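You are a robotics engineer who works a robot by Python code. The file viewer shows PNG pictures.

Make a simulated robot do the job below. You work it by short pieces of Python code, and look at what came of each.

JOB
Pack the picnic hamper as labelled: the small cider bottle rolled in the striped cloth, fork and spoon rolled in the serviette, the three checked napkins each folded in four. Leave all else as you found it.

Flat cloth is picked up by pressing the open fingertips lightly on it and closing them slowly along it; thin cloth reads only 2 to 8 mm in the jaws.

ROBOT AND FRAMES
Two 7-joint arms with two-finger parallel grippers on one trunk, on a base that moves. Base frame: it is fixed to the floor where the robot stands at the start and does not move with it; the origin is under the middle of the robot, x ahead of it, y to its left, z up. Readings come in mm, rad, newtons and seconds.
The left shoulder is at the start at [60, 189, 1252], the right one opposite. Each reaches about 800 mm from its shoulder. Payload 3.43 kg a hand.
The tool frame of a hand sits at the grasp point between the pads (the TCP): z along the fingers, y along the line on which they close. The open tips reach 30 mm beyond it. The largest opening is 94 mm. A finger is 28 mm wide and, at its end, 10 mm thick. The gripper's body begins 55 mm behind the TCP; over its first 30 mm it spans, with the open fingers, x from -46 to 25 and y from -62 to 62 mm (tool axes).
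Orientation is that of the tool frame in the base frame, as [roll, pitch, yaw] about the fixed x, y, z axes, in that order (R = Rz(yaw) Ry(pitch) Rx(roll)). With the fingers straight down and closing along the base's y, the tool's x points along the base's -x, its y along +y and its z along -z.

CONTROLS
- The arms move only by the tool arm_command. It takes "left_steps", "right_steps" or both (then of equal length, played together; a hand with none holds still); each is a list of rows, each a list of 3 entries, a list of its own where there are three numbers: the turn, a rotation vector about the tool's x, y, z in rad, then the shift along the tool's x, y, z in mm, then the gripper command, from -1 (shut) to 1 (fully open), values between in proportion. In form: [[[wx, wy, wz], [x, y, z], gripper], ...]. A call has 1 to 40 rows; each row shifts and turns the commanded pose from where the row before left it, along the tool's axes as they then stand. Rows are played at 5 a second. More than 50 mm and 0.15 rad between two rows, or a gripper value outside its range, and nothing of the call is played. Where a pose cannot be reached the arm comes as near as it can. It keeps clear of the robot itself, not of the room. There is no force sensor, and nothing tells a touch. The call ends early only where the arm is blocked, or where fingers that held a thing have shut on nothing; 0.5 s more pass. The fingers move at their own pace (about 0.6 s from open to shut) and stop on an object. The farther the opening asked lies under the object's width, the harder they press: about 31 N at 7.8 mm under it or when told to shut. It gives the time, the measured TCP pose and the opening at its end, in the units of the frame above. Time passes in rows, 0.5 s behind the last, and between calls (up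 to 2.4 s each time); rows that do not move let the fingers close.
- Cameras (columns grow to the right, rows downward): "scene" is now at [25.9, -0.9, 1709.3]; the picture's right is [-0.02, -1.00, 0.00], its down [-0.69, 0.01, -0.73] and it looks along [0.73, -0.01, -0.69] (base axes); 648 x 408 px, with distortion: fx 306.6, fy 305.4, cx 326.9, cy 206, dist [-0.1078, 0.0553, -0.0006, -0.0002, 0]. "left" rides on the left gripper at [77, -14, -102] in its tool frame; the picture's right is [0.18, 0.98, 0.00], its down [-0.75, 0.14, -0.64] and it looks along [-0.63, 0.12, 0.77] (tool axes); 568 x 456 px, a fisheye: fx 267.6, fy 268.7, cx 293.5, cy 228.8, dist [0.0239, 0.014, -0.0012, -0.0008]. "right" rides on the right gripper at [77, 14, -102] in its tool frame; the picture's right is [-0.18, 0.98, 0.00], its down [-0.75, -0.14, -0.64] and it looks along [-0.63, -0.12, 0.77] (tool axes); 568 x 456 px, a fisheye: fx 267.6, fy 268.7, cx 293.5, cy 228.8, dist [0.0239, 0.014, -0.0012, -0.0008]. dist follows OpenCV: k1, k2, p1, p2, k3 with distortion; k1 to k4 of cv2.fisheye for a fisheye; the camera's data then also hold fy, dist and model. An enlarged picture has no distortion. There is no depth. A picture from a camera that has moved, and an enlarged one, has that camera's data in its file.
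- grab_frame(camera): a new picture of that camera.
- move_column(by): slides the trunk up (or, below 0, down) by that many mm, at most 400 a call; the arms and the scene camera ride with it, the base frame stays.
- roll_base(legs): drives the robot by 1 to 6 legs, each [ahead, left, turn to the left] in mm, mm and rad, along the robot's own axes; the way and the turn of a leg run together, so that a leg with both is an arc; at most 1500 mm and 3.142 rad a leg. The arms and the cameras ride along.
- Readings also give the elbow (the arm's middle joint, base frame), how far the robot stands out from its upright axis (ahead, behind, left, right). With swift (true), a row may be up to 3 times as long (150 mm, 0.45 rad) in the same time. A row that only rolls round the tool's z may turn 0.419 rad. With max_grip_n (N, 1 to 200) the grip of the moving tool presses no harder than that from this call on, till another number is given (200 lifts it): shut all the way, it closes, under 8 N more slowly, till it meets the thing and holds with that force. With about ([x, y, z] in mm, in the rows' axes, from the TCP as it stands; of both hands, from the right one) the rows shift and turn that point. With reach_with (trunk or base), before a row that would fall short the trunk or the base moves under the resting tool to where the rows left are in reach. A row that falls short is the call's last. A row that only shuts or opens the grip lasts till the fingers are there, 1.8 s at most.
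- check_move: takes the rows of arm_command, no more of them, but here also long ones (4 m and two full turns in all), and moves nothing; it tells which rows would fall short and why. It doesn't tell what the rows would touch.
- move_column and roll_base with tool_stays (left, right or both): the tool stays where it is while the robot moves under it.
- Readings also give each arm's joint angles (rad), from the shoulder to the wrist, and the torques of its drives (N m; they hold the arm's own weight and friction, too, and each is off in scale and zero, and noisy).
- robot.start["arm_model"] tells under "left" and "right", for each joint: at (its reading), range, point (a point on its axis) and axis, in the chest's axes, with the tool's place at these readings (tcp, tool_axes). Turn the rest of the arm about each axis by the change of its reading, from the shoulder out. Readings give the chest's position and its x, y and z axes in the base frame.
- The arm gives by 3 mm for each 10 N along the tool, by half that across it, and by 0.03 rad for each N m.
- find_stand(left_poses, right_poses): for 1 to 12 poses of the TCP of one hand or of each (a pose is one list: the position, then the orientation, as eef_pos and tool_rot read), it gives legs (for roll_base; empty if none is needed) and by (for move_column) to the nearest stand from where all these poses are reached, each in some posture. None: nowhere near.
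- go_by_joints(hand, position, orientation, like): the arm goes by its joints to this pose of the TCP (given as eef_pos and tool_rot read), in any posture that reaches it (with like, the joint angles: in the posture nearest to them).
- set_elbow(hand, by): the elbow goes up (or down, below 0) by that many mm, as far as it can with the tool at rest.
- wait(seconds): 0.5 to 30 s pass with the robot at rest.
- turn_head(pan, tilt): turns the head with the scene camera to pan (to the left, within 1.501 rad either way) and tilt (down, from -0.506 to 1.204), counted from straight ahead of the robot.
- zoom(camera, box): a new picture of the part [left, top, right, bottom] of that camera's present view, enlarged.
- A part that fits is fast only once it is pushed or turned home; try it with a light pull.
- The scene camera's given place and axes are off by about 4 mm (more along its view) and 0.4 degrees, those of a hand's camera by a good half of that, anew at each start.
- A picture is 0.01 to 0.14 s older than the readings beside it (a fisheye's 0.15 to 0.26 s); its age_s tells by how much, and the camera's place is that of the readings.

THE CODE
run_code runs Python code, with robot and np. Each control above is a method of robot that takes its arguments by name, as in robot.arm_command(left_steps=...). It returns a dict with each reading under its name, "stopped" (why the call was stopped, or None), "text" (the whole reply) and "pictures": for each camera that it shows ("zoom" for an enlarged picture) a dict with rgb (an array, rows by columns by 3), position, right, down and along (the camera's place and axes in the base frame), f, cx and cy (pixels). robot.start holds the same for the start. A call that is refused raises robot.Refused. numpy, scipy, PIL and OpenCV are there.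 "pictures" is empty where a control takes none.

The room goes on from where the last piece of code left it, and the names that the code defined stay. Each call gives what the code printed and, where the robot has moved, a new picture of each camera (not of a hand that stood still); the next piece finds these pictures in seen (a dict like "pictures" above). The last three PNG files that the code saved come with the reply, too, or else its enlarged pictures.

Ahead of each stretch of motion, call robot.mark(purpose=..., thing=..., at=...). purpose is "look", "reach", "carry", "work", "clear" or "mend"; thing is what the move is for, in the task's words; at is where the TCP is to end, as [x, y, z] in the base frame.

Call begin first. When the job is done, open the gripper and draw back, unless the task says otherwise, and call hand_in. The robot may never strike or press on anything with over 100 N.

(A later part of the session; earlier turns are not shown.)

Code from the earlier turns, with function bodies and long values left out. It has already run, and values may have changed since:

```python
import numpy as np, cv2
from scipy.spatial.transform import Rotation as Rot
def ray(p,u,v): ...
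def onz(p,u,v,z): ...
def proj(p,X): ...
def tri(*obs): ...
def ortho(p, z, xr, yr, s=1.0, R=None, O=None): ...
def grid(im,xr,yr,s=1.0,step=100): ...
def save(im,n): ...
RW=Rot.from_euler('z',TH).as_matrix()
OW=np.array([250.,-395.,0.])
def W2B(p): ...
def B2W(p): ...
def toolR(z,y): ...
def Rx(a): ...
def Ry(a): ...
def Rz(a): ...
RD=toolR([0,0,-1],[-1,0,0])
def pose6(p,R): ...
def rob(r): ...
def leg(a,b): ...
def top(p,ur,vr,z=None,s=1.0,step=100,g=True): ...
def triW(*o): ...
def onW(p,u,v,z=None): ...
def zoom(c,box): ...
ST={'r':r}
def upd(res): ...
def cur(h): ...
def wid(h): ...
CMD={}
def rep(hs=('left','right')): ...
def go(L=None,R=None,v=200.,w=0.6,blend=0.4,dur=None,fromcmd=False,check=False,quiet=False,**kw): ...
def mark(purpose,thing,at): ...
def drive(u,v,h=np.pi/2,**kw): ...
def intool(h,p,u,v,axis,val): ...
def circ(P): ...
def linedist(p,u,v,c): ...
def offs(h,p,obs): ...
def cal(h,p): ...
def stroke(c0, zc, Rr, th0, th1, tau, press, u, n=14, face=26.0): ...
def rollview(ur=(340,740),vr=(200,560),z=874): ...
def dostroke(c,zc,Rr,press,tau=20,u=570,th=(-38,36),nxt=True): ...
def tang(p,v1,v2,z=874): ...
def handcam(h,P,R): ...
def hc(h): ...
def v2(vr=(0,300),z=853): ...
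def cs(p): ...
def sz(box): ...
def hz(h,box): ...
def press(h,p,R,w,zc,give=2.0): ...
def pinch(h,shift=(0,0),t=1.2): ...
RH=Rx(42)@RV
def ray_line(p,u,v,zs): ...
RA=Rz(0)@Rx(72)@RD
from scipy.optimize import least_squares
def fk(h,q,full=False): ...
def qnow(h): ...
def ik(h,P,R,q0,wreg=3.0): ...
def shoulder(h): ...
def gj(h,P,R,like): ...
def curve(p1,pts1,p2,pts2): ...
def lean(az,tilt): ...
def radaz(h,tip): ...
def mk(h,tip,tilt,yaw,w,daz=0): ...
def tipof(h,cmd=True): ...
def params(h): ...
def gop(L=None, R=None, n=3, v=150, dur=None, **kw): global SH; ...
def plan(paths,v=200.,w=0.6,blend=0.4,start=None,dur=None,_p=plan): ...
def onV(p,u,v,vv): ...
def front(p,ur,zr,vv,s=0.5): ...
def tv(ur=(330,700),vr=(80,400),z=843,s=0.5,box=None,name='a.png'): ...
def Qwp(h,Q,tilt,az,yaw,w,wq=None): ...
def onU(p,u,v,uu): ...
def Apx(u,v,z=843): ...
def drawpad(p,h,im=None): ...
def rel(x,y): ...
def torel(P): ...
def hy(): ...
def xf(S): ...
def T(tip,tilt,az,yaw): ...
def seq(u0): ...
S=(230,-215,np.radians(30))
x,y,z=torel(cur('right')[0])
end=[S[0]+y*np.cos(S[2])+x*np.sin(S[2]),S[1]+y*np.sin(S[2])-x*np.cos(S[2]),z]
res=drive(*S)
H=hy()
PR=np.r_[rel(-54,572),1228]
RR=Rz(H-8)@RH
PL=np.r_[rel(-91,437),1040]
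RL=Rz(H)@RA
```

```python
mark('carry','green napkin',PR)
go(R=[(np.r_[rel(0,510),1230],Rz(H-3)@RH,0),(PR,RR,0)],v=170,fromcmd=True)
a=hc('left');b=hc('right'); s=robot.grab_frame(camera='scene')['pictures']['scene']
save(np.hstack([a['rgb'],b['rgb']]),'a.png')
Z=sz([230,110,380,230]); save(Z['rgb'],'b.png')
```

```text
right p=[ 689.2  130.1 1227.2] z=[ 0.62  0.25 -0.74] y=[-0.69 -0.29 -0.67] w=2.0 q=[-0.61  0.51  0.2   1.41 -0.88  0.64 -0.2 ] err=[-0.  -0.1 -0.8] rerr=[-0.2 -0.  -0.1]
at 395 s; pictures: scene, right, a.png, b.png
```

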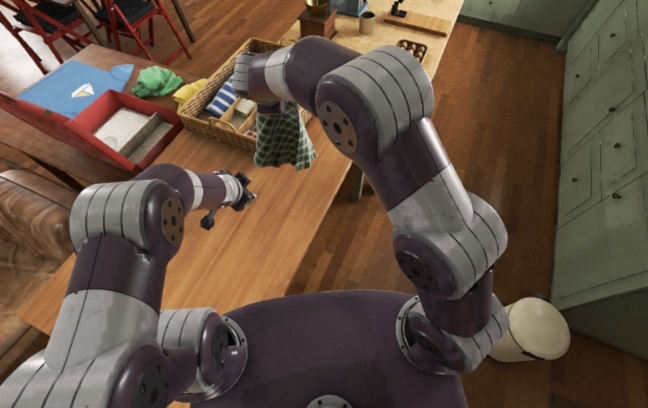

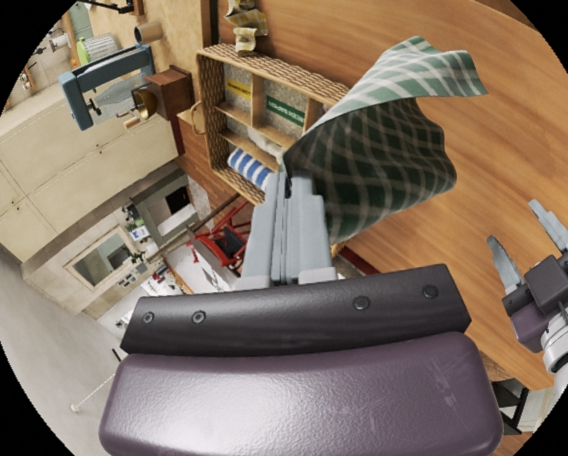

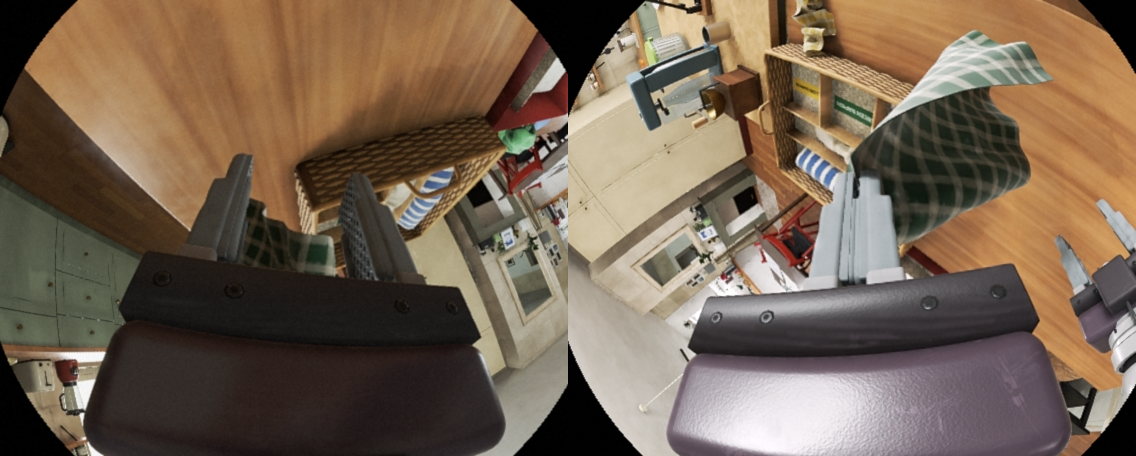

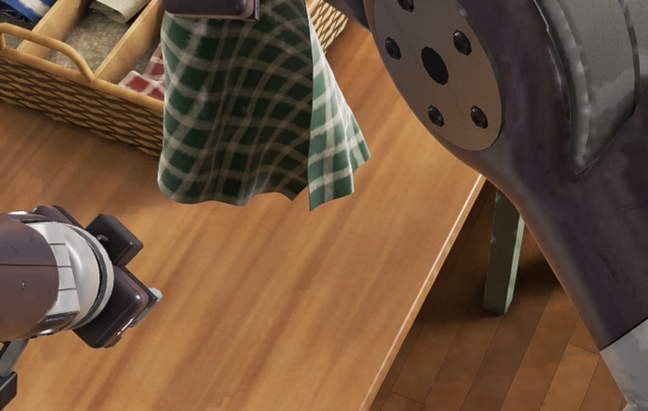

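```python
ZR=hz('right',[260,10,510,260]); save(ZR['rgb'],'a.png')
ZL=hz('left',[220,150,380,290]); save(ZL['rgb'],'b.png')
ZS=sz([235,95,335,180]); save(ZS['rgb'],'c.png')
print(ZR['rgb'].shape,ZL['rgb'].shape,ZS['rgb'].shape)
```

```text
(568, 568, 3) (568, 568, 3) (411, 648, 3)
at 400 s; pictures: a.png, b.png, c.png
```

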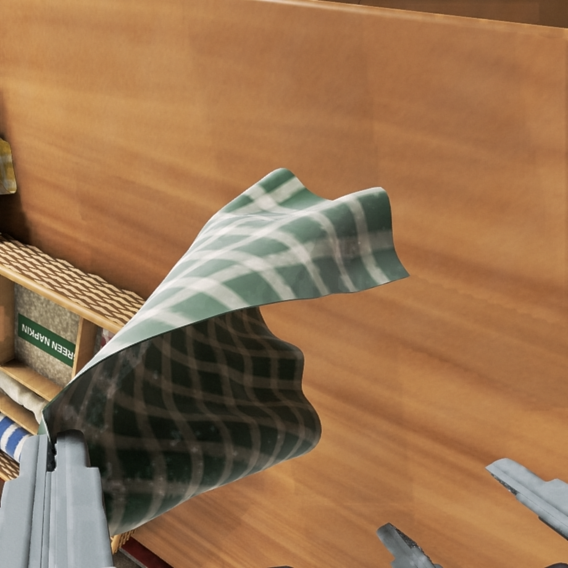

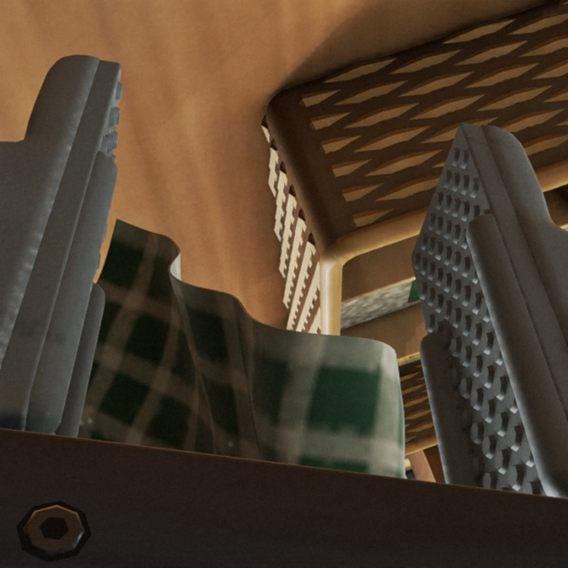

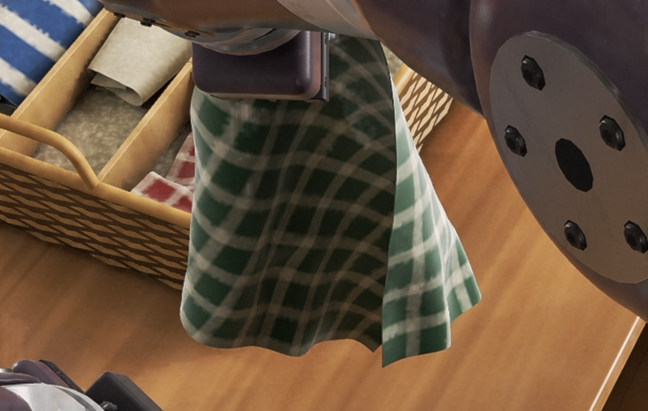

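```python
tip=tipof('right',False); print('tips',torel(tip).round(0))
A,e=triW((ZR,409,276),(ZS,383,367)); print('A',(torel(A)-torel(tip)).round(0),e)
for nm,a,b in (('A1',(384,188),(448,349)),('A2',(283,168),(480,297)),('Lf',(319,440),(200,345)),('Lf2',(302,352),(297,356))):
    X,e=triW((ZR,*a),(ZS,*b)); print(nm,(torel(X)-torel(tip)).round(0),e)
X,e=triW((ZL,117,220),(ZS,375,351)); print('C',(torel(X)-torel(tip)).round(0),e)
X,e=triW((ZL,392,348),(ZS,184,330)); print('fold',(torel(X)-torel(tip)).round(0),e)
```

```text
tips [ -51.  592. 1205.]
A [  14.  -81. -185.] [3.8, 3.8]
A1 [  52.  -64. -197.] [3.7, 3.7]
A2 [  75.  -12. -216.] [3.7, 3.7]
Lf [ -90.  -47. -197.] [0.2, 0.2]
Lf2 [ -42.  -20. -249.] [2.3, 2.3]
C [   5.   29. -312.] [3.5, 3.5]
fold [-103.  -37. -189.] [5.5, 5.5]
at 400 s; pictures: none, as the robot has not moved
```

```python
def rh(th,x,y,z=1200):
    R=Rz(H-8+th)@RH; return (np.r_[rel(x,y),z]-30*R[:,2],R,0)
for th,x,y,z in ((80,-20,540,1195),(90,-20,520,1190),(90,-50,520,1190)):
    print(th,x,y); go(R=[rh(th,x,y,z)],v=150,fromcmd=True,check=True)
    print(ik('right',*rh(th,x,y,z)[:2],qnow('right')))
for az in (-20,0,20):
    RL=Rz(H+az-90)@RA; PL=np.r_[rel(-160,450),1030]
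    for q0 in ([0,0.4,1.06,1.7,1.5,-1.3,0.1],[0,0.4,1.06,1.7,-1.5,-1.3,0.1]):
        q,e=ik('left',PL,RL,np.array(q0)); q,e=ik('left',PL,RL,q); print(az,q.round(2),round(e,1),torel(fk('left',q,True)[2][3]).round(0))
```

```text
80 -20 540
14 rows; every row is in reach
(array([-0.137,  0.501,  0.12 ,  1.593, -2.178, -0.823, -0.194]), 0.1614256764812547)
90 -20 520
16 rows; right hand would fall short: row 14, 15 (row 14: joint 6, 7 at its end (1 is at the shoulder); short by 5.0 mm and 0.105 rad; another posture of the arm reaches the last pose; with reach_with the robot looks for a place from which the rows are in reach)
(array([-0.121,  0.521,  0.129,  1.564, -2.22 , -0.947, -0.31 ]), 0.150309207274423)
90 -50 520
16 rows; right hand would fall short: row 15 (row 15: joint 6, 7 at its end (1 is at the shoulder); short by 3.0 mm and 0.07 rad; another posture of the arm reaches the last pose; with reach_with the robot looks for a place from which the rows are in reach)
(array([-0.188,  0.538,  0.121,  1.545, -2.21 , -0.91 , -0.259]), 0.15668252136994643)
-20 [ 0.07  1.13  0.78  0.1   2.86 -2.01  0.49] 281.9 [-207.  342. 1238.]
-20 [ 0.33  1.07  0.52  0.94 -2.3  -1.66  0.47] 0.0 [-284.  342. 1294.]
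0 [ 0.4   0.88  0.66  1.19 -2.06 -1.44  0.38] 0.0 [-300.  320. 1327.]
0 [ 0.4   0.87  0.69  1.15 -2.06 -1.44  0.39] 0.0 [-299.  318. 1325.]
20 [ 0.45  0.74  0.75  1.44 -1.73 -1.28  0.21] 0.0 [-305.  303. 1351.]
20 [ 0.45  0.68  0.86  1.36 -1.74 -1.29  0.25] 0.0 [-301.  295. 1348.]
at 400 s; pictures: scene
```

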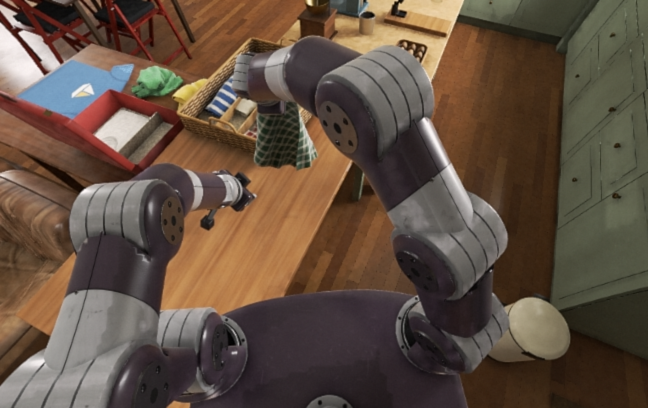

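```python
P,R,_=rh(80,-20,540,1195)
mark('work','green napkin',P)
gj('right',P,R,[-0.137,0.501,0.12,1.593,-2.178,-0.823,-0.194])
a=hc('left');b=hc('right')
save(np.hstack([a['rgb'],b['rgb']]),'a.png')
ZS=sz([230,100,370,220]); save(ZS['rgb'],'b.png')
```

```text
Traceback (most recent call last):
  File "code134", line 4, in <module>
    gj('right',P,R,[-0.137,0.501,0.12,1.593,-2.178,-0.823,-0.194])
    ~~^^^^^^^^^^^^^^^^^^^^^^^^^^^^^^^^^^^^^^^^^^^^^^^^^^^^^^^^^^^^
  File "code77", line 4, in gj
    ps=pose6(P,R); res=upd(robot.go_by_joints(hand=h,position=ps[:3],orientation=ps[3:],like=[float(x) for x in like])); CMD[h]=cur(h); rep([h]); return res
                           ~~~~~~~~~~~~~~~~~~^^^^^^^^^^^^^^^^^^^^^^^^^^^^^^^^^^^^^^^^^^^^^^^^^^^^^^^^^^^^^^^^^^^^^^^^^
Refused: it found no way there; nothing moved
at 400 s; pictures: scene
```

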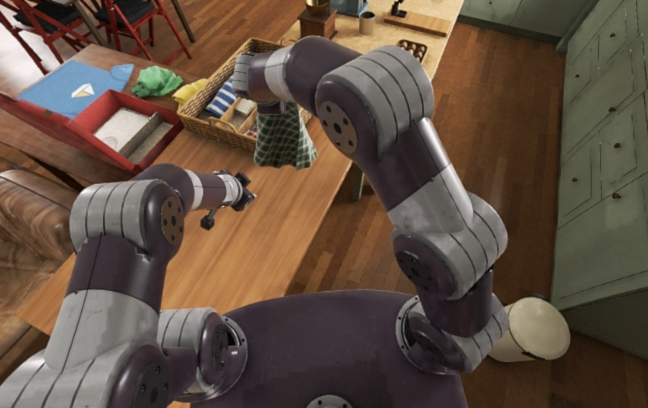

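```python
q0=qnow('right'); P,R,_=rh(80,-20,540,1195); q1,e=ik('right',P,R,np.array([-0.137,0.501,0.12,1.593,-2.178,-0.823,-0.194]))
def jpath(h,q0,q1,n,w):
    p0,R0=CMD[h]; pf,Rf=fk(h,q0); out=[]
    for f in np.arange(1,n+1)/n:
        p,R_=fk(h,q0+(q1-q0)*f); out.append((p+(1-f)*(p0-pf),R_,w))
    return out
JP=jpath('right',q0,q1,8,0)
for p,R_,w in JP:
    z=R_[:,2]; print(torel(p+30*z).round(0),'tilt',round(np.degrees(np.arccos(-z[2]))),'az',round(np.degrees(np.arctan2(z[1],z[0]))-H))
go(R=JP,v=150,fromcmd=True,check=True)
# a further turn shows which wrist posture the arm has taken
go(R=JP+[rh(100,-20,540,1195)],v=150,fromcmd=True,check=True)
```

```text
[ -53.  624. 1223.] tilt 48 az 91
[ -57.  645. 1236.] tilt 53 az 100
[ -62.  653. 1244.] tilt 56 az 109
[ -66.  650. 1245.] tilt 56 az 118
[ -65.  636. 1238.] tilt 55 az 127
[ -58.  612. 1226.] tilt 52 az 137
[ -44.  580. 1211.] tilt 47 az 149
[ -20.  540. 1195.] tilt 42 az 162
15 rows; every row is in reach
18 rows; every row is in reach
at 400 s; pictures: scene
```

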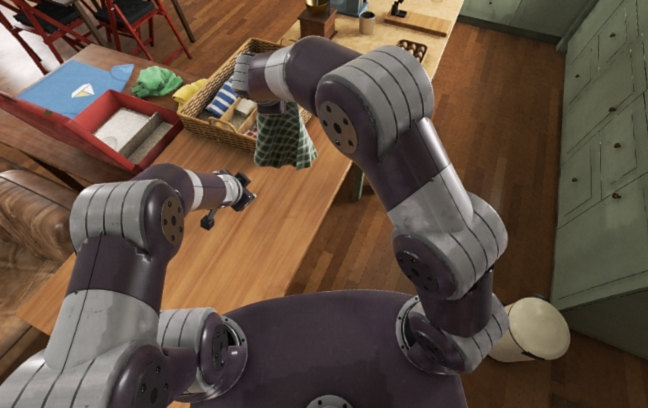

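```python
def wpath(h,q0,q1,n,w):
    # fingertips on a straight line, wrist joints interpolated
    p0,R0=CMD[h]; t0=p0+30*R0[:,2]; pf,Rf=fk(h,q0); off=t0-(pf+30*Rf[:,2]); p1,R1=fk(h,q1); t1=p1+30*R1[:,2]; out=[]
    for f in np.arange(1,n+1)/n:
        qi=q0+(q1-q0)*f; t=t0+(t1-t0)*f
        def g(x):
            p,R_=fk(h,np.r_[x,qi[4:]]); return np.r_[p+30*R_[:,2]+(1-f)*off-t,20*(x-qi[:4])]
        x=least_squares(g,qi[:4]).x; p,R_=fk(h,np.r_[x,qi[4:]]); out.append((t-30*R_[:,2],R_,w))
    return out
JP=wpath('right',q0,q1,8,0)
for p,R_,w in JP:
    z=R_[:,2]; print(torel(p+30*z).round(0),'tilt',round(np.degrees(np.arccos(-z[2]))),'az',round(np.degrees(np.arctan2(z[1],z[0]))-H))
go(R=JP+[rh(100,-20,540,1195)],v=150,fromcmd=True,check=True)
```

```text
[ -47.  585. 1204.] tilt 45 az 90
[ -43.  579. 1203.] tilt 46 az 100
[ -40.  572. 1202.] tilt 47 az 109
[ -36.  566. 1200.] tilt 47 az 119
[ -32.  559. 1199.] tilt 46 az 129
[ -28.  553. 1198.] tilt 46 az 140
[ -24.  546. 1196.] tilt 44 az 150
[ -20.  540. 1195.] tilt 42 az 162
17 rows; every row is in reach
at 400 s; pictures: scene
```

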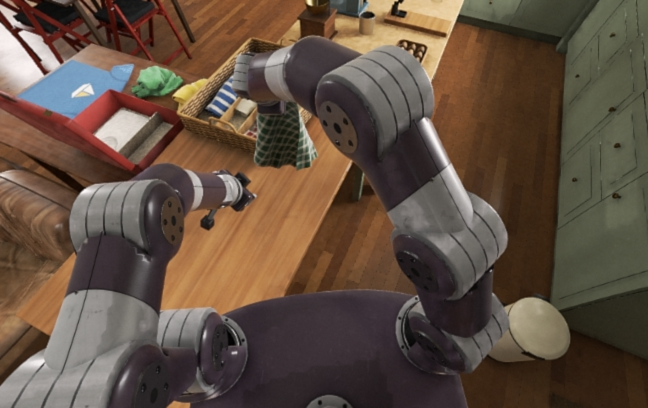

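```python
mark('work','green napkin',JP[-1][0])
go(R=JP,v=150,fromcmd=True)
a=hc('left');b=hc('right')
save(np.hstack([a['rgb'],b['rgb']]),'a.png')
ZS=sz([230,100,370,220]); save(ZS['rgb'],'b.png')
```

```text
right p=[ 684.8   64.6 1216.1] z=[-0.15  0.65 -0.74] y=[ 0.16 -0.73 -0.67] w=2.0 q=[-0.13  0.62 -0.13  1.73 -2.17 -0.82 -0.21] err=[ 1.3 -0.3 -1.2] rerr=[-0.1  0.1  0.2]
at 404 s; pictures: scene, right, a.png, b.png
```

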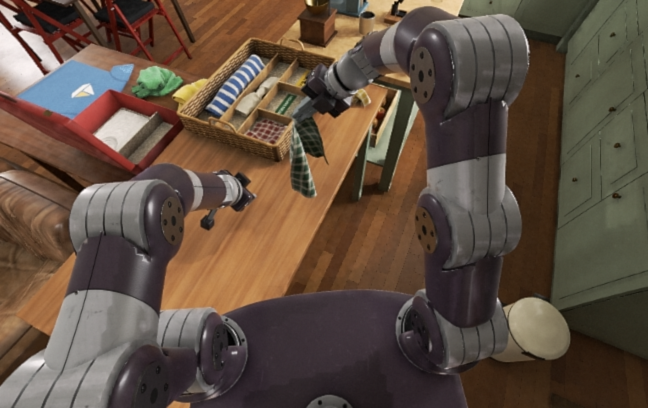

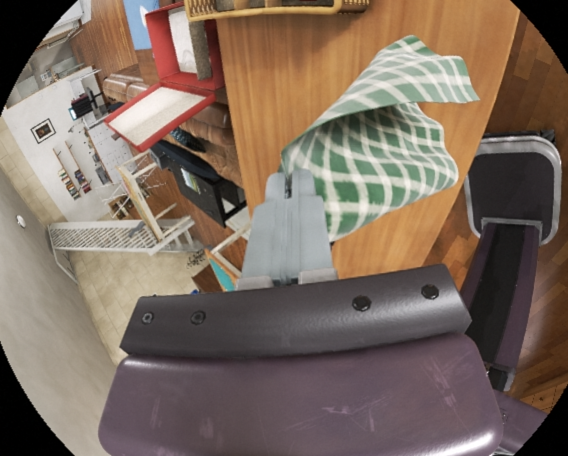

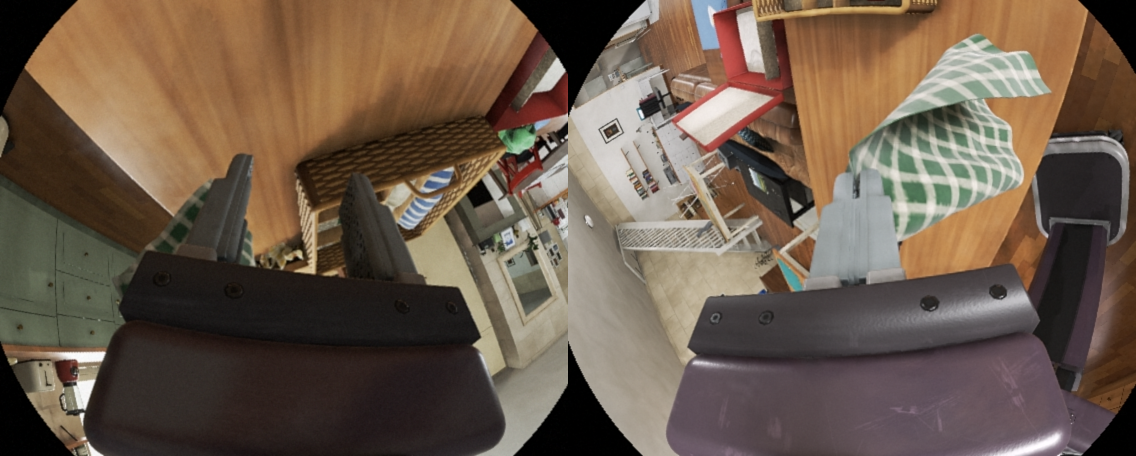

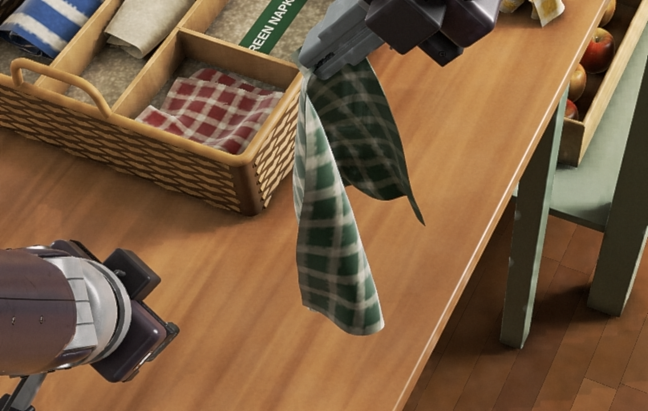

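```python
tip=tipof('right',False); print(torel(tip).round(0))
for z in (1000,1010,1020,1030):
    B=onW(ZS,303,304,z); F=onW(ZS,384,327,z-8); F2=onW(ZS,355,335,z-8); print(z,torel(B).round(0),np.linalg.norm(B-tip).round(0),torel(F).round(0),torel(F2).round(0))
for az,x,y in ((-10,-165,460),(0,-165,450)):
    RL=Rz(H+az-90)@Rx(75)@RD; PL=np.r_[rel(x,y),1035]
    q,e=ik('left',PL,RL,np.array([0.4,0.87,0.69,1.15,-2.06,-1.44,0.39])); print(az,q.round(2),e,[torel(p).round(0) for p in fk('left',q,True)[2][3:6]])
    qn=qnow('left')
    for f in np.linspace(0,1,7): p,R_=fk('left',qn+(q-qn)*f); print('   ',torel(p+30*R_[:,2]).round(0),torel(p+R_@[77,-14,-102]).round(0))
```

```text
[ -19.  541. 1194.]
1000 [ -47.  466. 1000.] 209.0 [ 16. 443. 992.] [ -7. 438. 992.]
1010 [ -46.  460. 1010.] 203.0 [  16.  437. 1002.] [  -7.  432. 1002.]
1020 [ -46.  453. 1020.] 196.0 [  16.  431. 1012.] [  -7.  426. 1012.]
1030 [ -45.  447. 1030.] 191.0 [  16.  425. 1022.] [  -7.  420. 1022.]
-10 [ 0.38  1.03  0.57  0.99 -2.17 -1.62  0.47] 0.035125178350684384 [array([-296.,  334., 1299.]), array([-324.,  404., 1244.]), array([-360.,  494., 1088.])]
    [-180.  475. 1008.] [-231.  352. 1084.]
    [-265.  526. 1029.] [-285.  393. 1103.]
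    [-301.  608. 1084.] [-321.  460. 1116.]
    [-262.  674. 1129.] [-325.  535. 1115.]
    [-179.  673. 1131.] [-293.  580. 1089.]
    [-119.  590. 1085.] [-260.  555. 1037.]
    [-136.  455. 1027.] [-284.  467.  987.]
0 [ 0.42  0.9   0.68  1.14 -2.06 -1.5   0.39] 0.005271533786535445 [array([-304.,  318., 1319.]), array([-332.,  380., 1255.]), array([-363.,  450., 1088.])]
    [-180.  475. 1008.] [-231.  352. 1084.]
    [-265.  512. 1020.] [-285.  381. 1098.]
    [-306.  580. 1061.] [-324.  434. 1105.]
    [-280.  641. 1097.] [-334.  497. 1099.]
    [-208.  648. 1100.] [-311.  538. 1072.]
    [-142.  579. 1068.] [-278.  519. 1027.]
    [-136.  450. 1027.] [-283.  436.  987.]
at 404 s; pictures: none, as the robot has not moved
```

```python
def lh(x,y,z,az,tilt,w):
    R=Rz(H+az-90)@Rx(tilt)@RD; return (np.r_[rel(x,y),z]-30*R[:,2],R,w)
for az,tilt in ((-15,75),(-10,65),(0,60),(10,60)):
    wp=[lh(-110,470,1025,az,tilt,54),lh(-20,455,1015,az,tilt,54)]
    print(az,tilt); go(L=wp,v=150,fromcmd=True,check=True)
    q,e=ik('left',wp[1][0],wp[1][1],np.array([0.3,0.1,1.4,1.3,1.2,0.8,-2.7])); print(q.round(2),round(e,1),torel(fk('left',q,True)[2][3]).round(0))
```

```text
-15 75
18 rows; left hand would fall short: row 9, 10, 11, 12, 13, 14, 15 (row 9: joint 6 at its end (1 is at the shoulder); short by 3.0 mm and 0.087 rad; another posture of the arm reaches the last pose; with reach_with the robot looks for a place from which the rows are in reach)
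[ 0.03  1.12 -0.2   1.95  1.29  0.96 -2.9 ] 89.8 [-196.  351. 1393.]
-10 65
17 rows; left hand would fall short: row 10, 11, 12, 13 (row 10: joint 6 at its end (1 is at the shoulder); short by 4.0 mm and 0.105 rad; another posture of the arm reaches the last pose; with reach_with the robot looks for a place from which the rows are in reach)
[ 0.03  1.09 -0.19  1.95  1.28  0.96 -2.86] 52.0 [-198.  348. 1399.]
0 60
15 rows; left hand would fall short: row 10, 11 (row 10: joint 6 at its end (1 is at the shoulder); short by 4.0 mm and 0.105 rad; another posture of the arm reaches the last pose; with reach_with the robot looks for a place from which the rows are in reach)
[ 0.05  1.04 -0.12  1.98  1.39  0.96 -2.87] 23.8 [-203.  345. 1404.]
10 60
14 rows; left hand would fall short: row 10 (row 10: joint 3, 6 at its end (1 is at the shoulder); short by 12.0 mm and 0.122 rad; another posture of the arm reaches the last pose; with reach_with the robot looks for a place from which the rows are in reach)
[ 0.06  0.68  0.54  1.69  1.55  0.96 -2.87] 15.5 [-204.  321. 1401.]
at 405 s; pictures: scene
```

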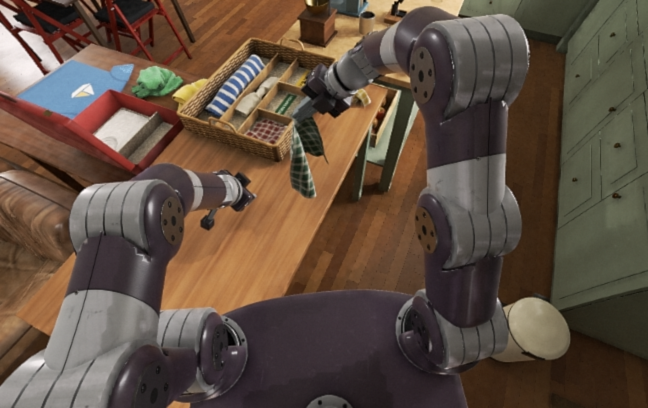

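```python
RL=Rz(H-10-90)@Rx(75)@RD; PL=np.r_[rel(-160,470),1035]
mark('reach','green napkin',PL)
gj('left',PL,RL,[0.38,1.03,0.57,0.99,-2.17,-1.62,0.47])
a=hc('left'); save(a['rgb'],'a.png')
ZS=sz([260,120,345,215]); save(ZS['rgb'],'b.png')
```

```text
left p=[ 548.   169.6 1035.3] z=[ 0.34 -0.9  -0.26] y=[ 0.93  0.35 -0.  ] w=53.0 q=[ 0.36  1.03  0.57  0.96 -2.16 -1.62  0.49] err=[0. 0. 0.] rerr=[0. 0. 0.]
at 410 s; pictures: scene, left, a.png, b.png
```

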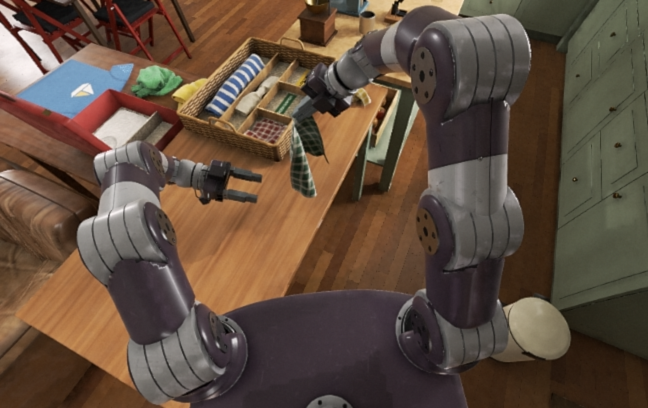

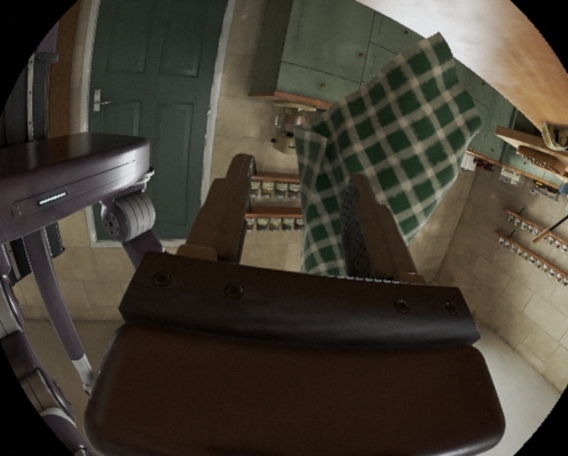

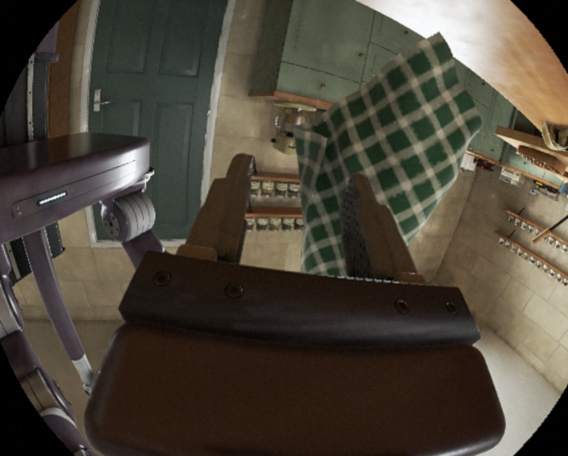

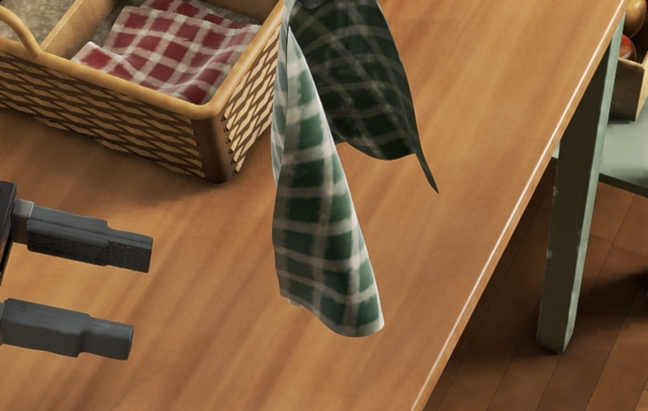

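```python
ZL=hz('left',[260,100,380,240]); save((np.clip(ZL['rgb']*1.8,0,255)).astype(np.uint8),'a.png')
save(ZS['rgb'],'b.png')
```

```text
at 410 s; pictures: a.png, b.png
```

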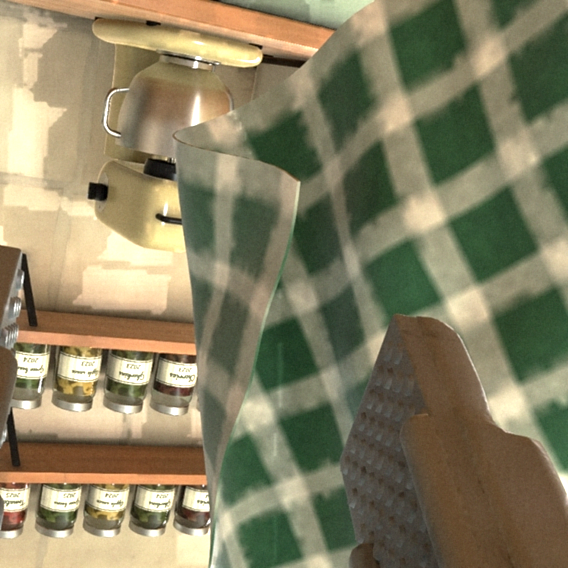

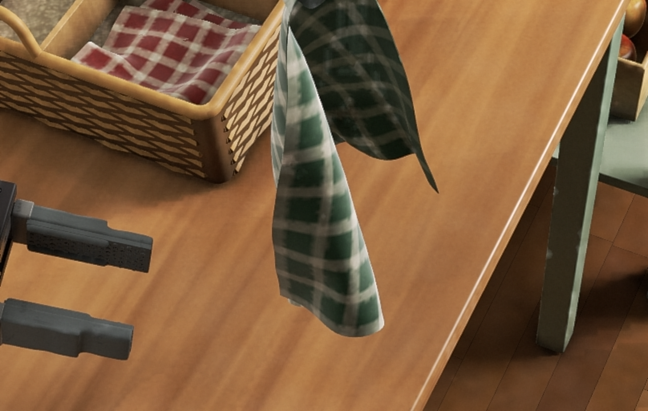

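```python
pL,RL_=cur('left')
def tl(X): return (RL_.T@(X-pL)).round(0)
B,e=triW((ZL,300,182),(ZS,280,295)); print('B',torel(B).round(0),tl(B),e)
def curve2(p1,pts1,p2,pts2,f):
    pts2=np.array(pts2,float); dense=np.vstack([np.linspace(pts2[i],pts2[i+1],25) for i in range(len(pts2)-1)]); out=[]
    for a in pts1:
        best=min((triW((p1,*a),(p2,*b)) for b in dense),key=lambda x:x[1][0]); print(a,torel(best[0]).round(0),f(best[0]),best[1]); out.append(best[0])
    return out
print('hem'); hem=curve2(ZS,[(310,310),(335,331),(355,337),(383,326)],ZL,[(300,182),(280,168),(240,157),(195,147),(175,137),(190,128),(225,115)],tl)
print('edge'); ed=curve2(ZS,[(276,260),(274,225),(278,180)],ZL,[(300,182),(292,245),(265,330),(240,420),(217,480),(212,560)],tl)
# cross-check of the scene camera on the left fingertips
for s in (1,-1):
    t=pL+RL_@[0,s*31,30]; print(proj(ZS,[W2B(t)]).round(0))
```

```text
B [ -51.  471. 1001.] [  5.  20. 113.] [4.5, 4.5]
hem
(310, 310) [ -32.  453. 1002.] [ -2.   4. 133.] [0.1, 0.1]
(335, 331) [ -18.  440. 1000.] [ -4.  -5. 150.] [2.9, 2.9]
(355, 337) [  -5.  437. 1000.] [ -7.  -6. 162.] [4.8, 4.8]
(383, 326) [  12.  438. 1002.] [-14.  -2. 178.] [1.6, 1.6]
edge
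(276, 260) [ -50.  476. 1025.] [-18.  24. 106.] [0.1, 0.1]
(274, 225) [ -47.  473. 1066.] [-58.  21.  99.] [0.0, 0.0]
(278, 180) [ -41.  475. 1103.] [-96.  25.  95.] [0.9, 0.9]
[[151. 241.]]
[[132. 326.]]
at 410 s; pictures: none, as the robot has not moved
```

```python
dy=-14
B,e=triW((ZL,300,182),(ZS,280,295+dy)); print('B',torel(B).round(0),tl(B),e)
print('hem'); hem=curve2(ZS,[(310,310+dy),(335,331+dy),(355,337+dy),(383,326+dy)],ZL,[(300,182),(280,168),(240,157),(195,147),(175,137),(190,128),(225,115)],tl)
print('edge'); ed=curve2(ZS,[(276,260+dy),(274,225+dy),(278,180+dy)],ZL,[(300,182),(292,245),(265,330),(240,420),(217,480),(212,560)],tl)
print(np.linalg.norm(B-tipof('right',False)))
```

```text
B [ -50.  475. 1004.] [  2.  23. 112.] [0.1, 0.1]
hem
(310, 296) [ -32.  463. 1002.] [ -2.  14. 132.] [0.0, 0.0]
(335, 317) [-17. 449. 997.] [ -1.   3. 149.] [0.0, 0.0]
(355, 323) [  -5.  441. 1002.] [ -9.  -3. 161.] [0.5, 0.5]
(383, 312) [  13.  445. 1004.] [-16.   5. 177.] [0.0, 0.0]
edge
(276, 246) [ -48.  475. 1042.] [-35.  23. 104.] [0.1, 0.1]
(274, 211) [ -46.  472. 1081.] [-73.  20.  97.] [0.2, 0.2]
(278, 166) [ -39.  478. 1107.] [-100.   28.   95.] [4.5, 4.5]
203.51984289624775
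at 410 s; pictures: none, as the robot has not moved
```

```python
Rg=Rz(-8)@RL_; tipg=pL+RL_@[-14,14,138]; Pg=tipg-30*Rg[:,2]
wp=[(Pg-45*Rg[:,2],Rg,54),(Pg,Rg,54)]
def chk(fn,**kw):
    import io,contextlib
    s=io.StringIO()
    with contextlib.redirect_stdout(s): fn(check=True,**kw)
    t=s.getvalue(); print(t.strip()); return 'every row is in reach' in t
if chk(go,L=wp,v=[120,70],fromcmd=True):
    mark('reach','green napkin',Pg)
    go(L=wp,v=[120,70],fromcmd=True)
    ZL=hz('left',[220,110,400,290]); save((np.clip(ZL['rgb']*1.8,0,255)).astype(np.uint8),'a.png')
    ZS=sz([260,130,345,215]); save(ZS['rgb'],'b.png')
```

```text
9 rows; every row is in reach
left p=[ 602.6   74.3 1020.9] z=[ 0.21 -0.94 -0.26] y=[ 0.98  0.22 -0.  ] w=56.1 q=[ 0.11  1.07  0.56  0.95 -2.06 -1.56  0.51] err=[-0.6 -0.5  0.3] rerr=[-0.2  0.  -0. ]
at 413 s; pictures: scene, left, a.png, b.png
```

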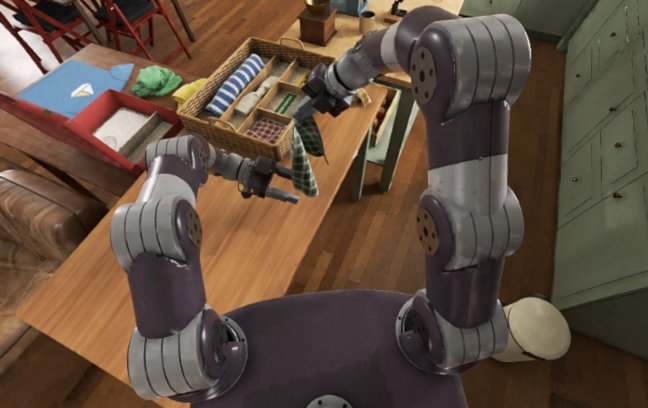

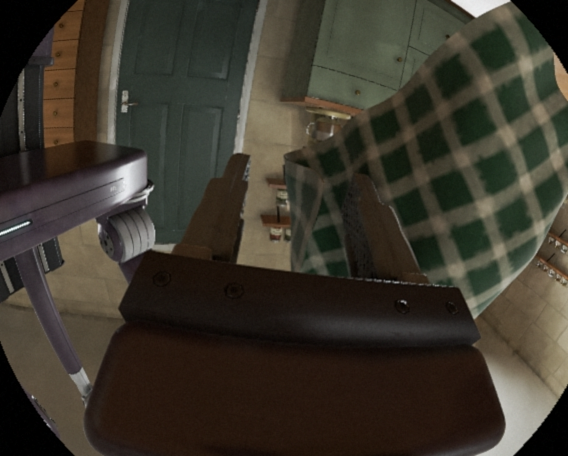

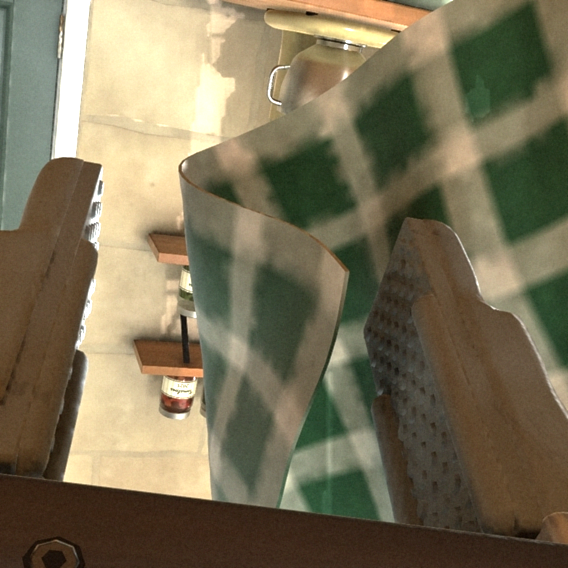

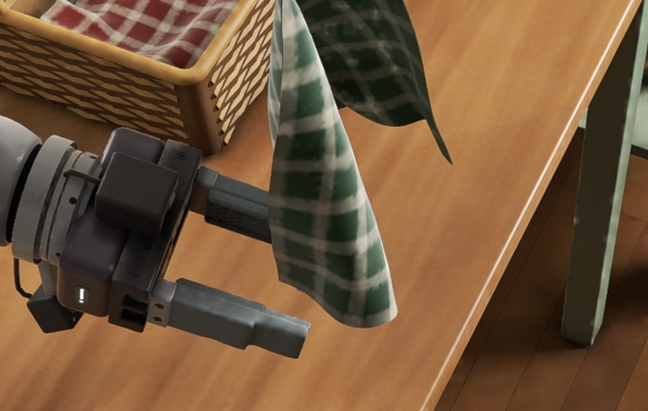

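```python
pL,RL_=cur('left')
B,e=triW((ZL,347,270),(ZS,279,280-14)); print('B',tl(B),e)
P,R=CMD['left']; P2=P+R@[0,2,0]
go(L=[(P2,R,0),(P2,R,0)],dur=[1.0,0.4],blend=0.2,fromcmd=True,max_grip_n=200)
ZL=hz('left',[220,110,400,290]); save((np.clip(ZL['rgb']*1.8,0,255)).astype(np.uint8),'a.png')
ZS=sz([260,130,345,215]); save(ZS['rgb'],'b.png')
SH={h:shoulder(h) for h in ('left','right')}; print(params('left').round(0),params('right').round(0),SH)
```

```text
B [17. 10.  5.] [2.7, 2.7]
left p=[ 604.9   74.4 1020.5] z=[ 0.22 -0.94 -0.26] y=[0.97 0.22 0.  ] w=5.7 q=[ 0.1   1.08  0.56  0.94 -2.06 -1.56  0.51] err=[-0.3 -0.9 -0.1] rerr=[-0.2 -0.3  0.1]
[ 612.   47. 1013.   75. -167.    0.  -85.] [ 679.   84. 1195.   42.  103.    0.   48.] {'left': array([ 181.994,  -14.225, 1253.522]), 'right': array([ 374.587, -339.038, 1253.498])}
at 418 s; pictures: scene, left, a.png, b.png
```

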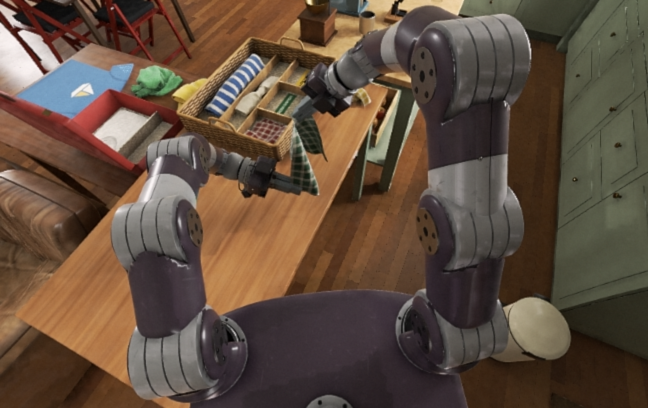

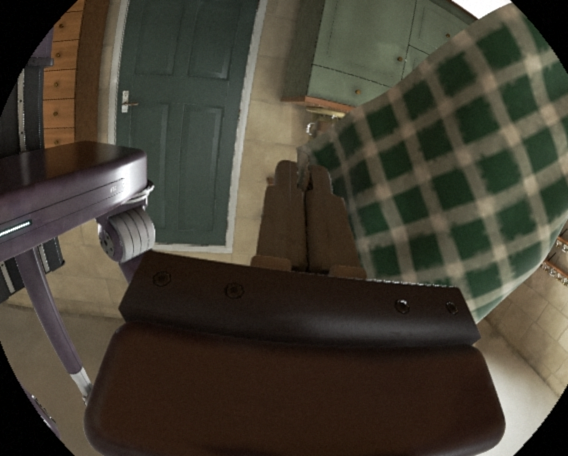

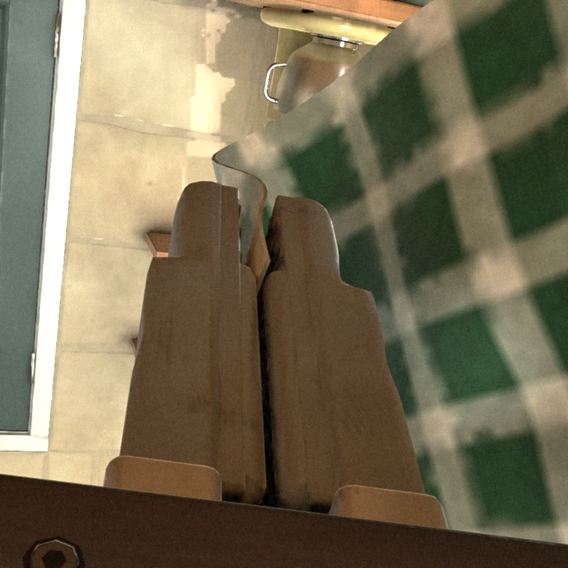

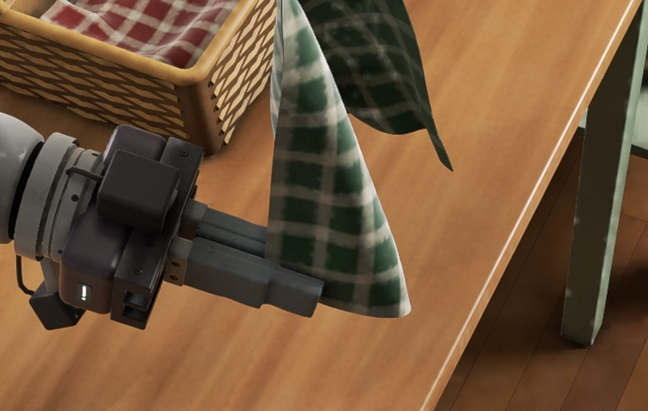

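```python
U0=585
PLs,RLs=T((U0,207,1118),8,25,-180); PRs,RRs=T((U0,9,1118),36,88,5)
qL,e=ik('left',PLs,RLs,np.array([0,0.45,0.35,1.4,0,0.8,-2.1])); print(qL.round(2),e)
qR,e=ik('right',PRs,RRs,np.array([-0.3,0.3,0.15,2.2,-1.5,-0.4,0.7])); print(qR.round(2),e)
n=10
WL=wpath('left',qnow('left'),qL,n,0)
p0,R0=CMD['right']; t0=p0+30*R0[:,2]; t1=PRs+30*RRs[:,2]
from scipy.spatial.transform import Slerp
sl=Slerp([0,1],Rot.from_matrix([R0,RRs])); WR=[]
for f in np.arange(1,n+1)/n:
    R_=sl(f).as_matrix(); t=t0+(t1-t0)*np.array([f,f,f**1.6]); WR.append((t-30*R_[:,2],R_,0))
for a,b in zip(WL,WR):
    ta=a[0]+30*a[1][:,2]; tb=b[0]+30*b[1][:,2]; z=a[1][:,2]
    print(ta.round(0),tb.round(0),round(np.linalg.norm(ta-tb)),'tilt',round(np.degrees(np.arccos(-z[2]))),'az',round(np.degrees(np.arctan2(z[1],z[0]))),'cam',(a[0]+a[1]@[77,-14,-102]).round(0),'y',a[1][:,1].round(2))
chk(go,L=WL,R=WR,v=150,fromcmd=True)
```

```text
[-0.03  0.38  0.38  1.48  0.01  0.76 -2.09] 0.010528754078444611
[-0.26  0.28  0.16  2.24 -1.5  -0.41  0.73] 0.004349664812721346
[ 609.   63. 1023.] [ 670.   77. 1193.] 181 tilt 71 az -59 cam [529. 190. 991.] y [0.87 0.47 0.12]
[ 606.   79. 1034.] [ 660.   69. 1189.] 165 tilt 63 az -45 cam [ 506.  195. 1025.] y [0.77 0.57 0.29]
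[ 604.   95. 1044.] [ 651.   62. 1184.] 151 tilt 53 az -32 cam [ 494.  200. 1066.] y [0.72 0.52 0.46]
[ 601.  111. 1055.] [ 641.   54. 1177.] 141 tilt 45 az -18 cam [ 491.  204. 1108.] y [0.73 0.38 0.57]
[ 598.  127. 1065.] [ 632.   47. 1170.] 136 tilt 38 az -4 cam [ 495.  204. 1148.] y [0.77 0.21 0.6 ]
[ 596.  143. 1076.] [ 623.   39. 1161.] 137 tilt 33 az 12 cam [ 504.  204. 1183.] y [0.84 0.07 0.55]
[ 593.  159. 1086.] [ 613.   32. 1151.] 144 tilt 29 az 26 cam [ 517.  207. 1211.] y [ 0.9  -0.    0.44]
[ 590.  175. 1097.] [ 604.   24. 1141.] 158 tilt 23 az 38 cam [ 532.  218. 1232.] y [ 0.95 -0.02  0.31]
[ 588.  191. 1107.] [ 594.   17. 1130.] 176 tilt 16 az 44 cam [ 546.  241. 1246.] y [ 0.98 -0.01  0.2 ]
[ 585.  207. 1118.] [ 585.    9. 1118.] 198 tilt 8 az 25 cam [ 554.  276. 1251.] y [ 0.99 -0.    0.13]
22 rows; every row is in reach
at 421 s; pictures: scene
```

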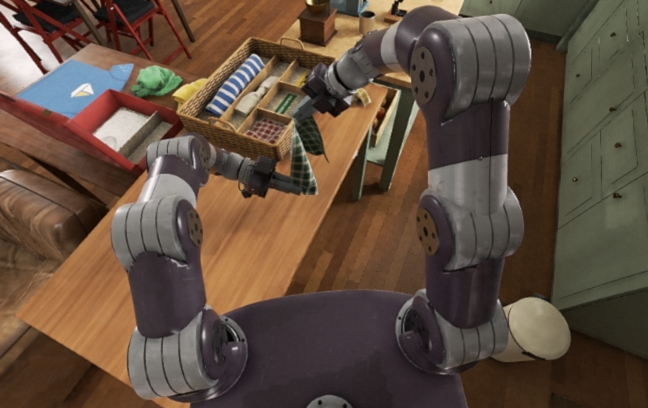

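```python
mark('work','green napkin',PRs)
go(L=WL,R=WR,v=150,fromcmd=True)
a=hc('left');b=hc('right')
save(np.hstack([a['rgb'],b['rgb']]),'a.png')
ZS=sz([200,110,380,260]); save(ZS['rgb'],'b.png')
```

```text
left p=[ 580.4  204.5 1147.4] z=[ 0.13  0.06 -0.99] y=[ 0.99 -0.    0.13] w=5.5 q=[-0.03  0.64 -0.16  1.82  0.02  0.7  -2.09] err=[-0.8 -0.8 -0.3] rerr=[ 0.  -0.3  0. ]
right p=[ 585.7   -9.  1141.8] z=[ 0.02  0.59 -0.81] y=[-1.   -0.07 -0.07] w=2.0 q=[-0.26  0.33  0.06  2.29 -1.48 -0.41  0.71] err=[ 1.3 -0.3 -0.5] rerr=[-0.1  0.1  0.2]
at 429 s; pictures: scene, right, left, a.png, b.png
```

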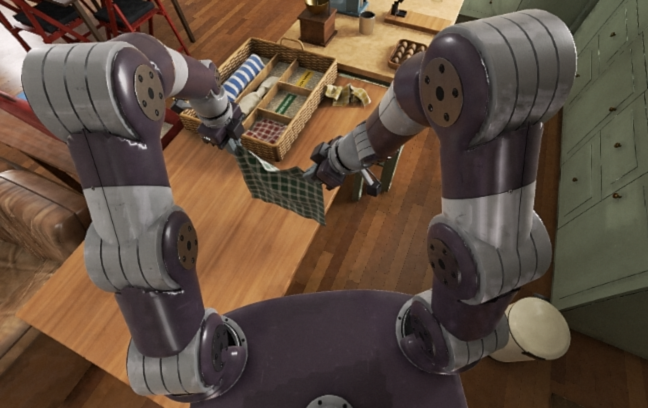

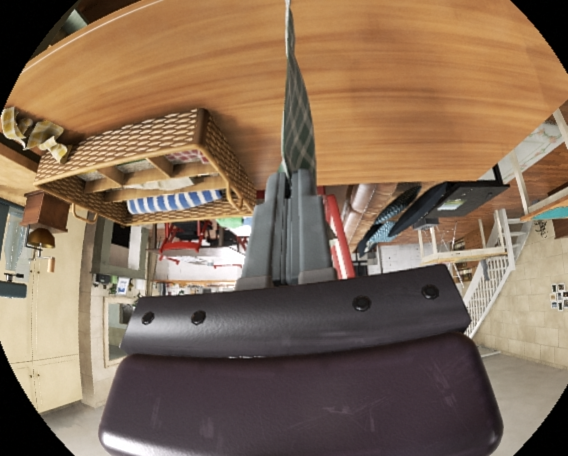

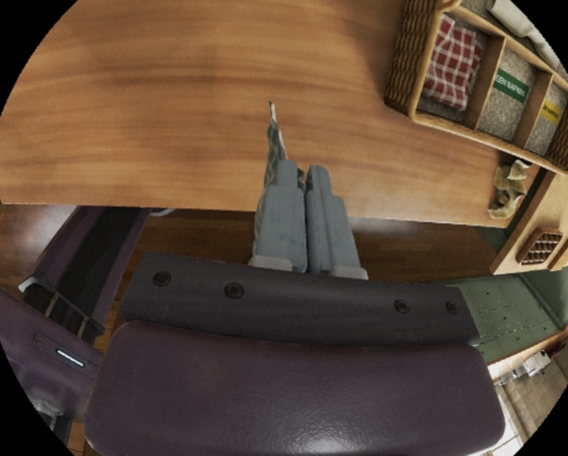

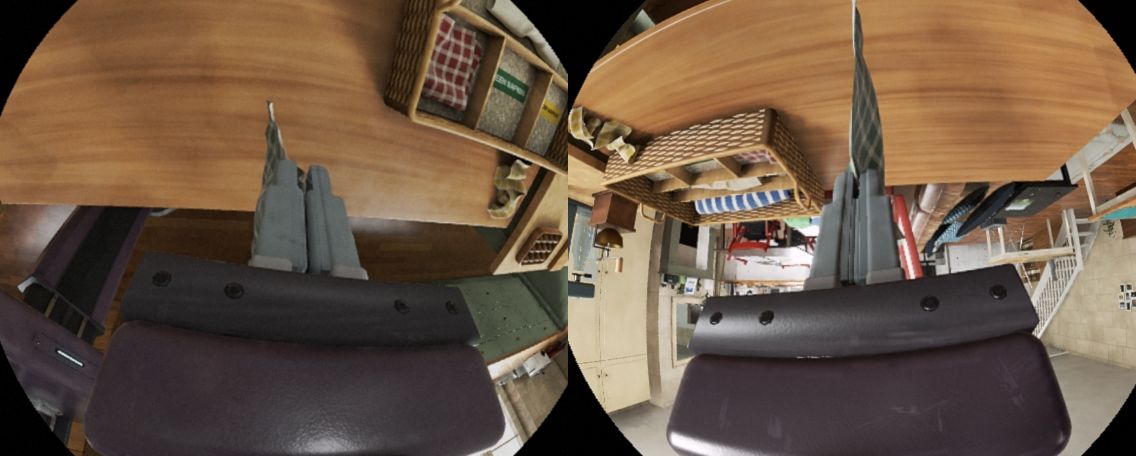

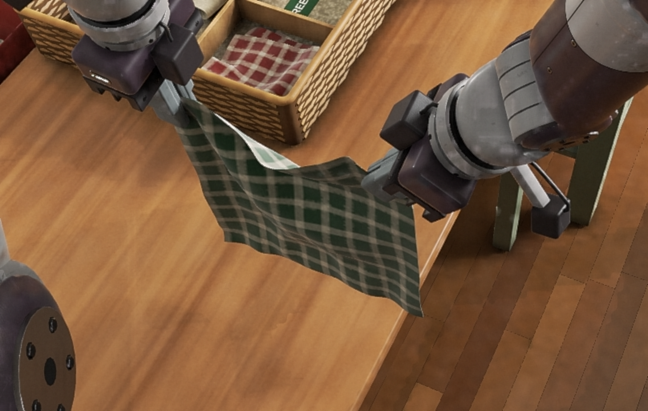

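```python
def side(p,vr,zr,uu,s=0.5):
    vs=np.arange(vr[1],vr[0],-s); zs=np.arange(zr[1],zr[0],-s); Z_,V=np.meshgrid(zs,vs,indexing='ij')
    P=np.stack([np.full(V.size,float(uu)),V.ravel(),Z_.ravel()],1)@RW.T+OW; uv=proj(p,P).astype(np.float32)
    im=cv2.remap(np.ascontiguousarray(p['rgb']),uv[:,0].reshape(V.shape),uv[:,1].reshape(V.shape),cv2.INTER_CUBIC)
    for v in range(int(vr[0]//50+1)*50,int(vr[1]),50): c=int((vr[1]-v)/s);cv2.line(im,(c,0),(c,im.shape[0]),(0,255,255));cv2.putText(im,str(v),(c+2,20),0,.4,(255,255,0))
    for z in range(int(zr[0]//50+1)*50,int(zr[1]),50): c=int((zr[1]-z)/s);cv2.line(im,(0,c),(im.shape[1],c),(0,255,255));cv2.putText(im,str(z),(12,c-2),0,.4,(255,255,0))
    return im
save(side(ZS,(-80,280),(840,1180),585),'a.png')
save(np.vstack([top(a,(350,800),(-80,280),s=1,step=50),top(b,(350,800),(-80,280),s=1,step=50)]),'b.png')
ZL=hz('left',[230,80,350,220]); save(ZL['rgb'],'c.png')
print(triW((a,271,101),(ZS,225,241)))
print([onW(a,x,y).round(0) for x,y in ((30,204),(200,209),(400,220))],[onW(b,x,y).round(0) for x,y in ((40,58),(100,20))])
```

```text
(array([579.709, 211.486, 887.832]), [2.5, 2.5])
[array([ 99.,  -9., 841.]), array([484.,  -0., 841.]), array([894.,   9., 841.])] [array([974.,   9., 841.]), array([833.,   0., 841.])]
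at 429 s; pictures: a.png, b.png, c.png
```

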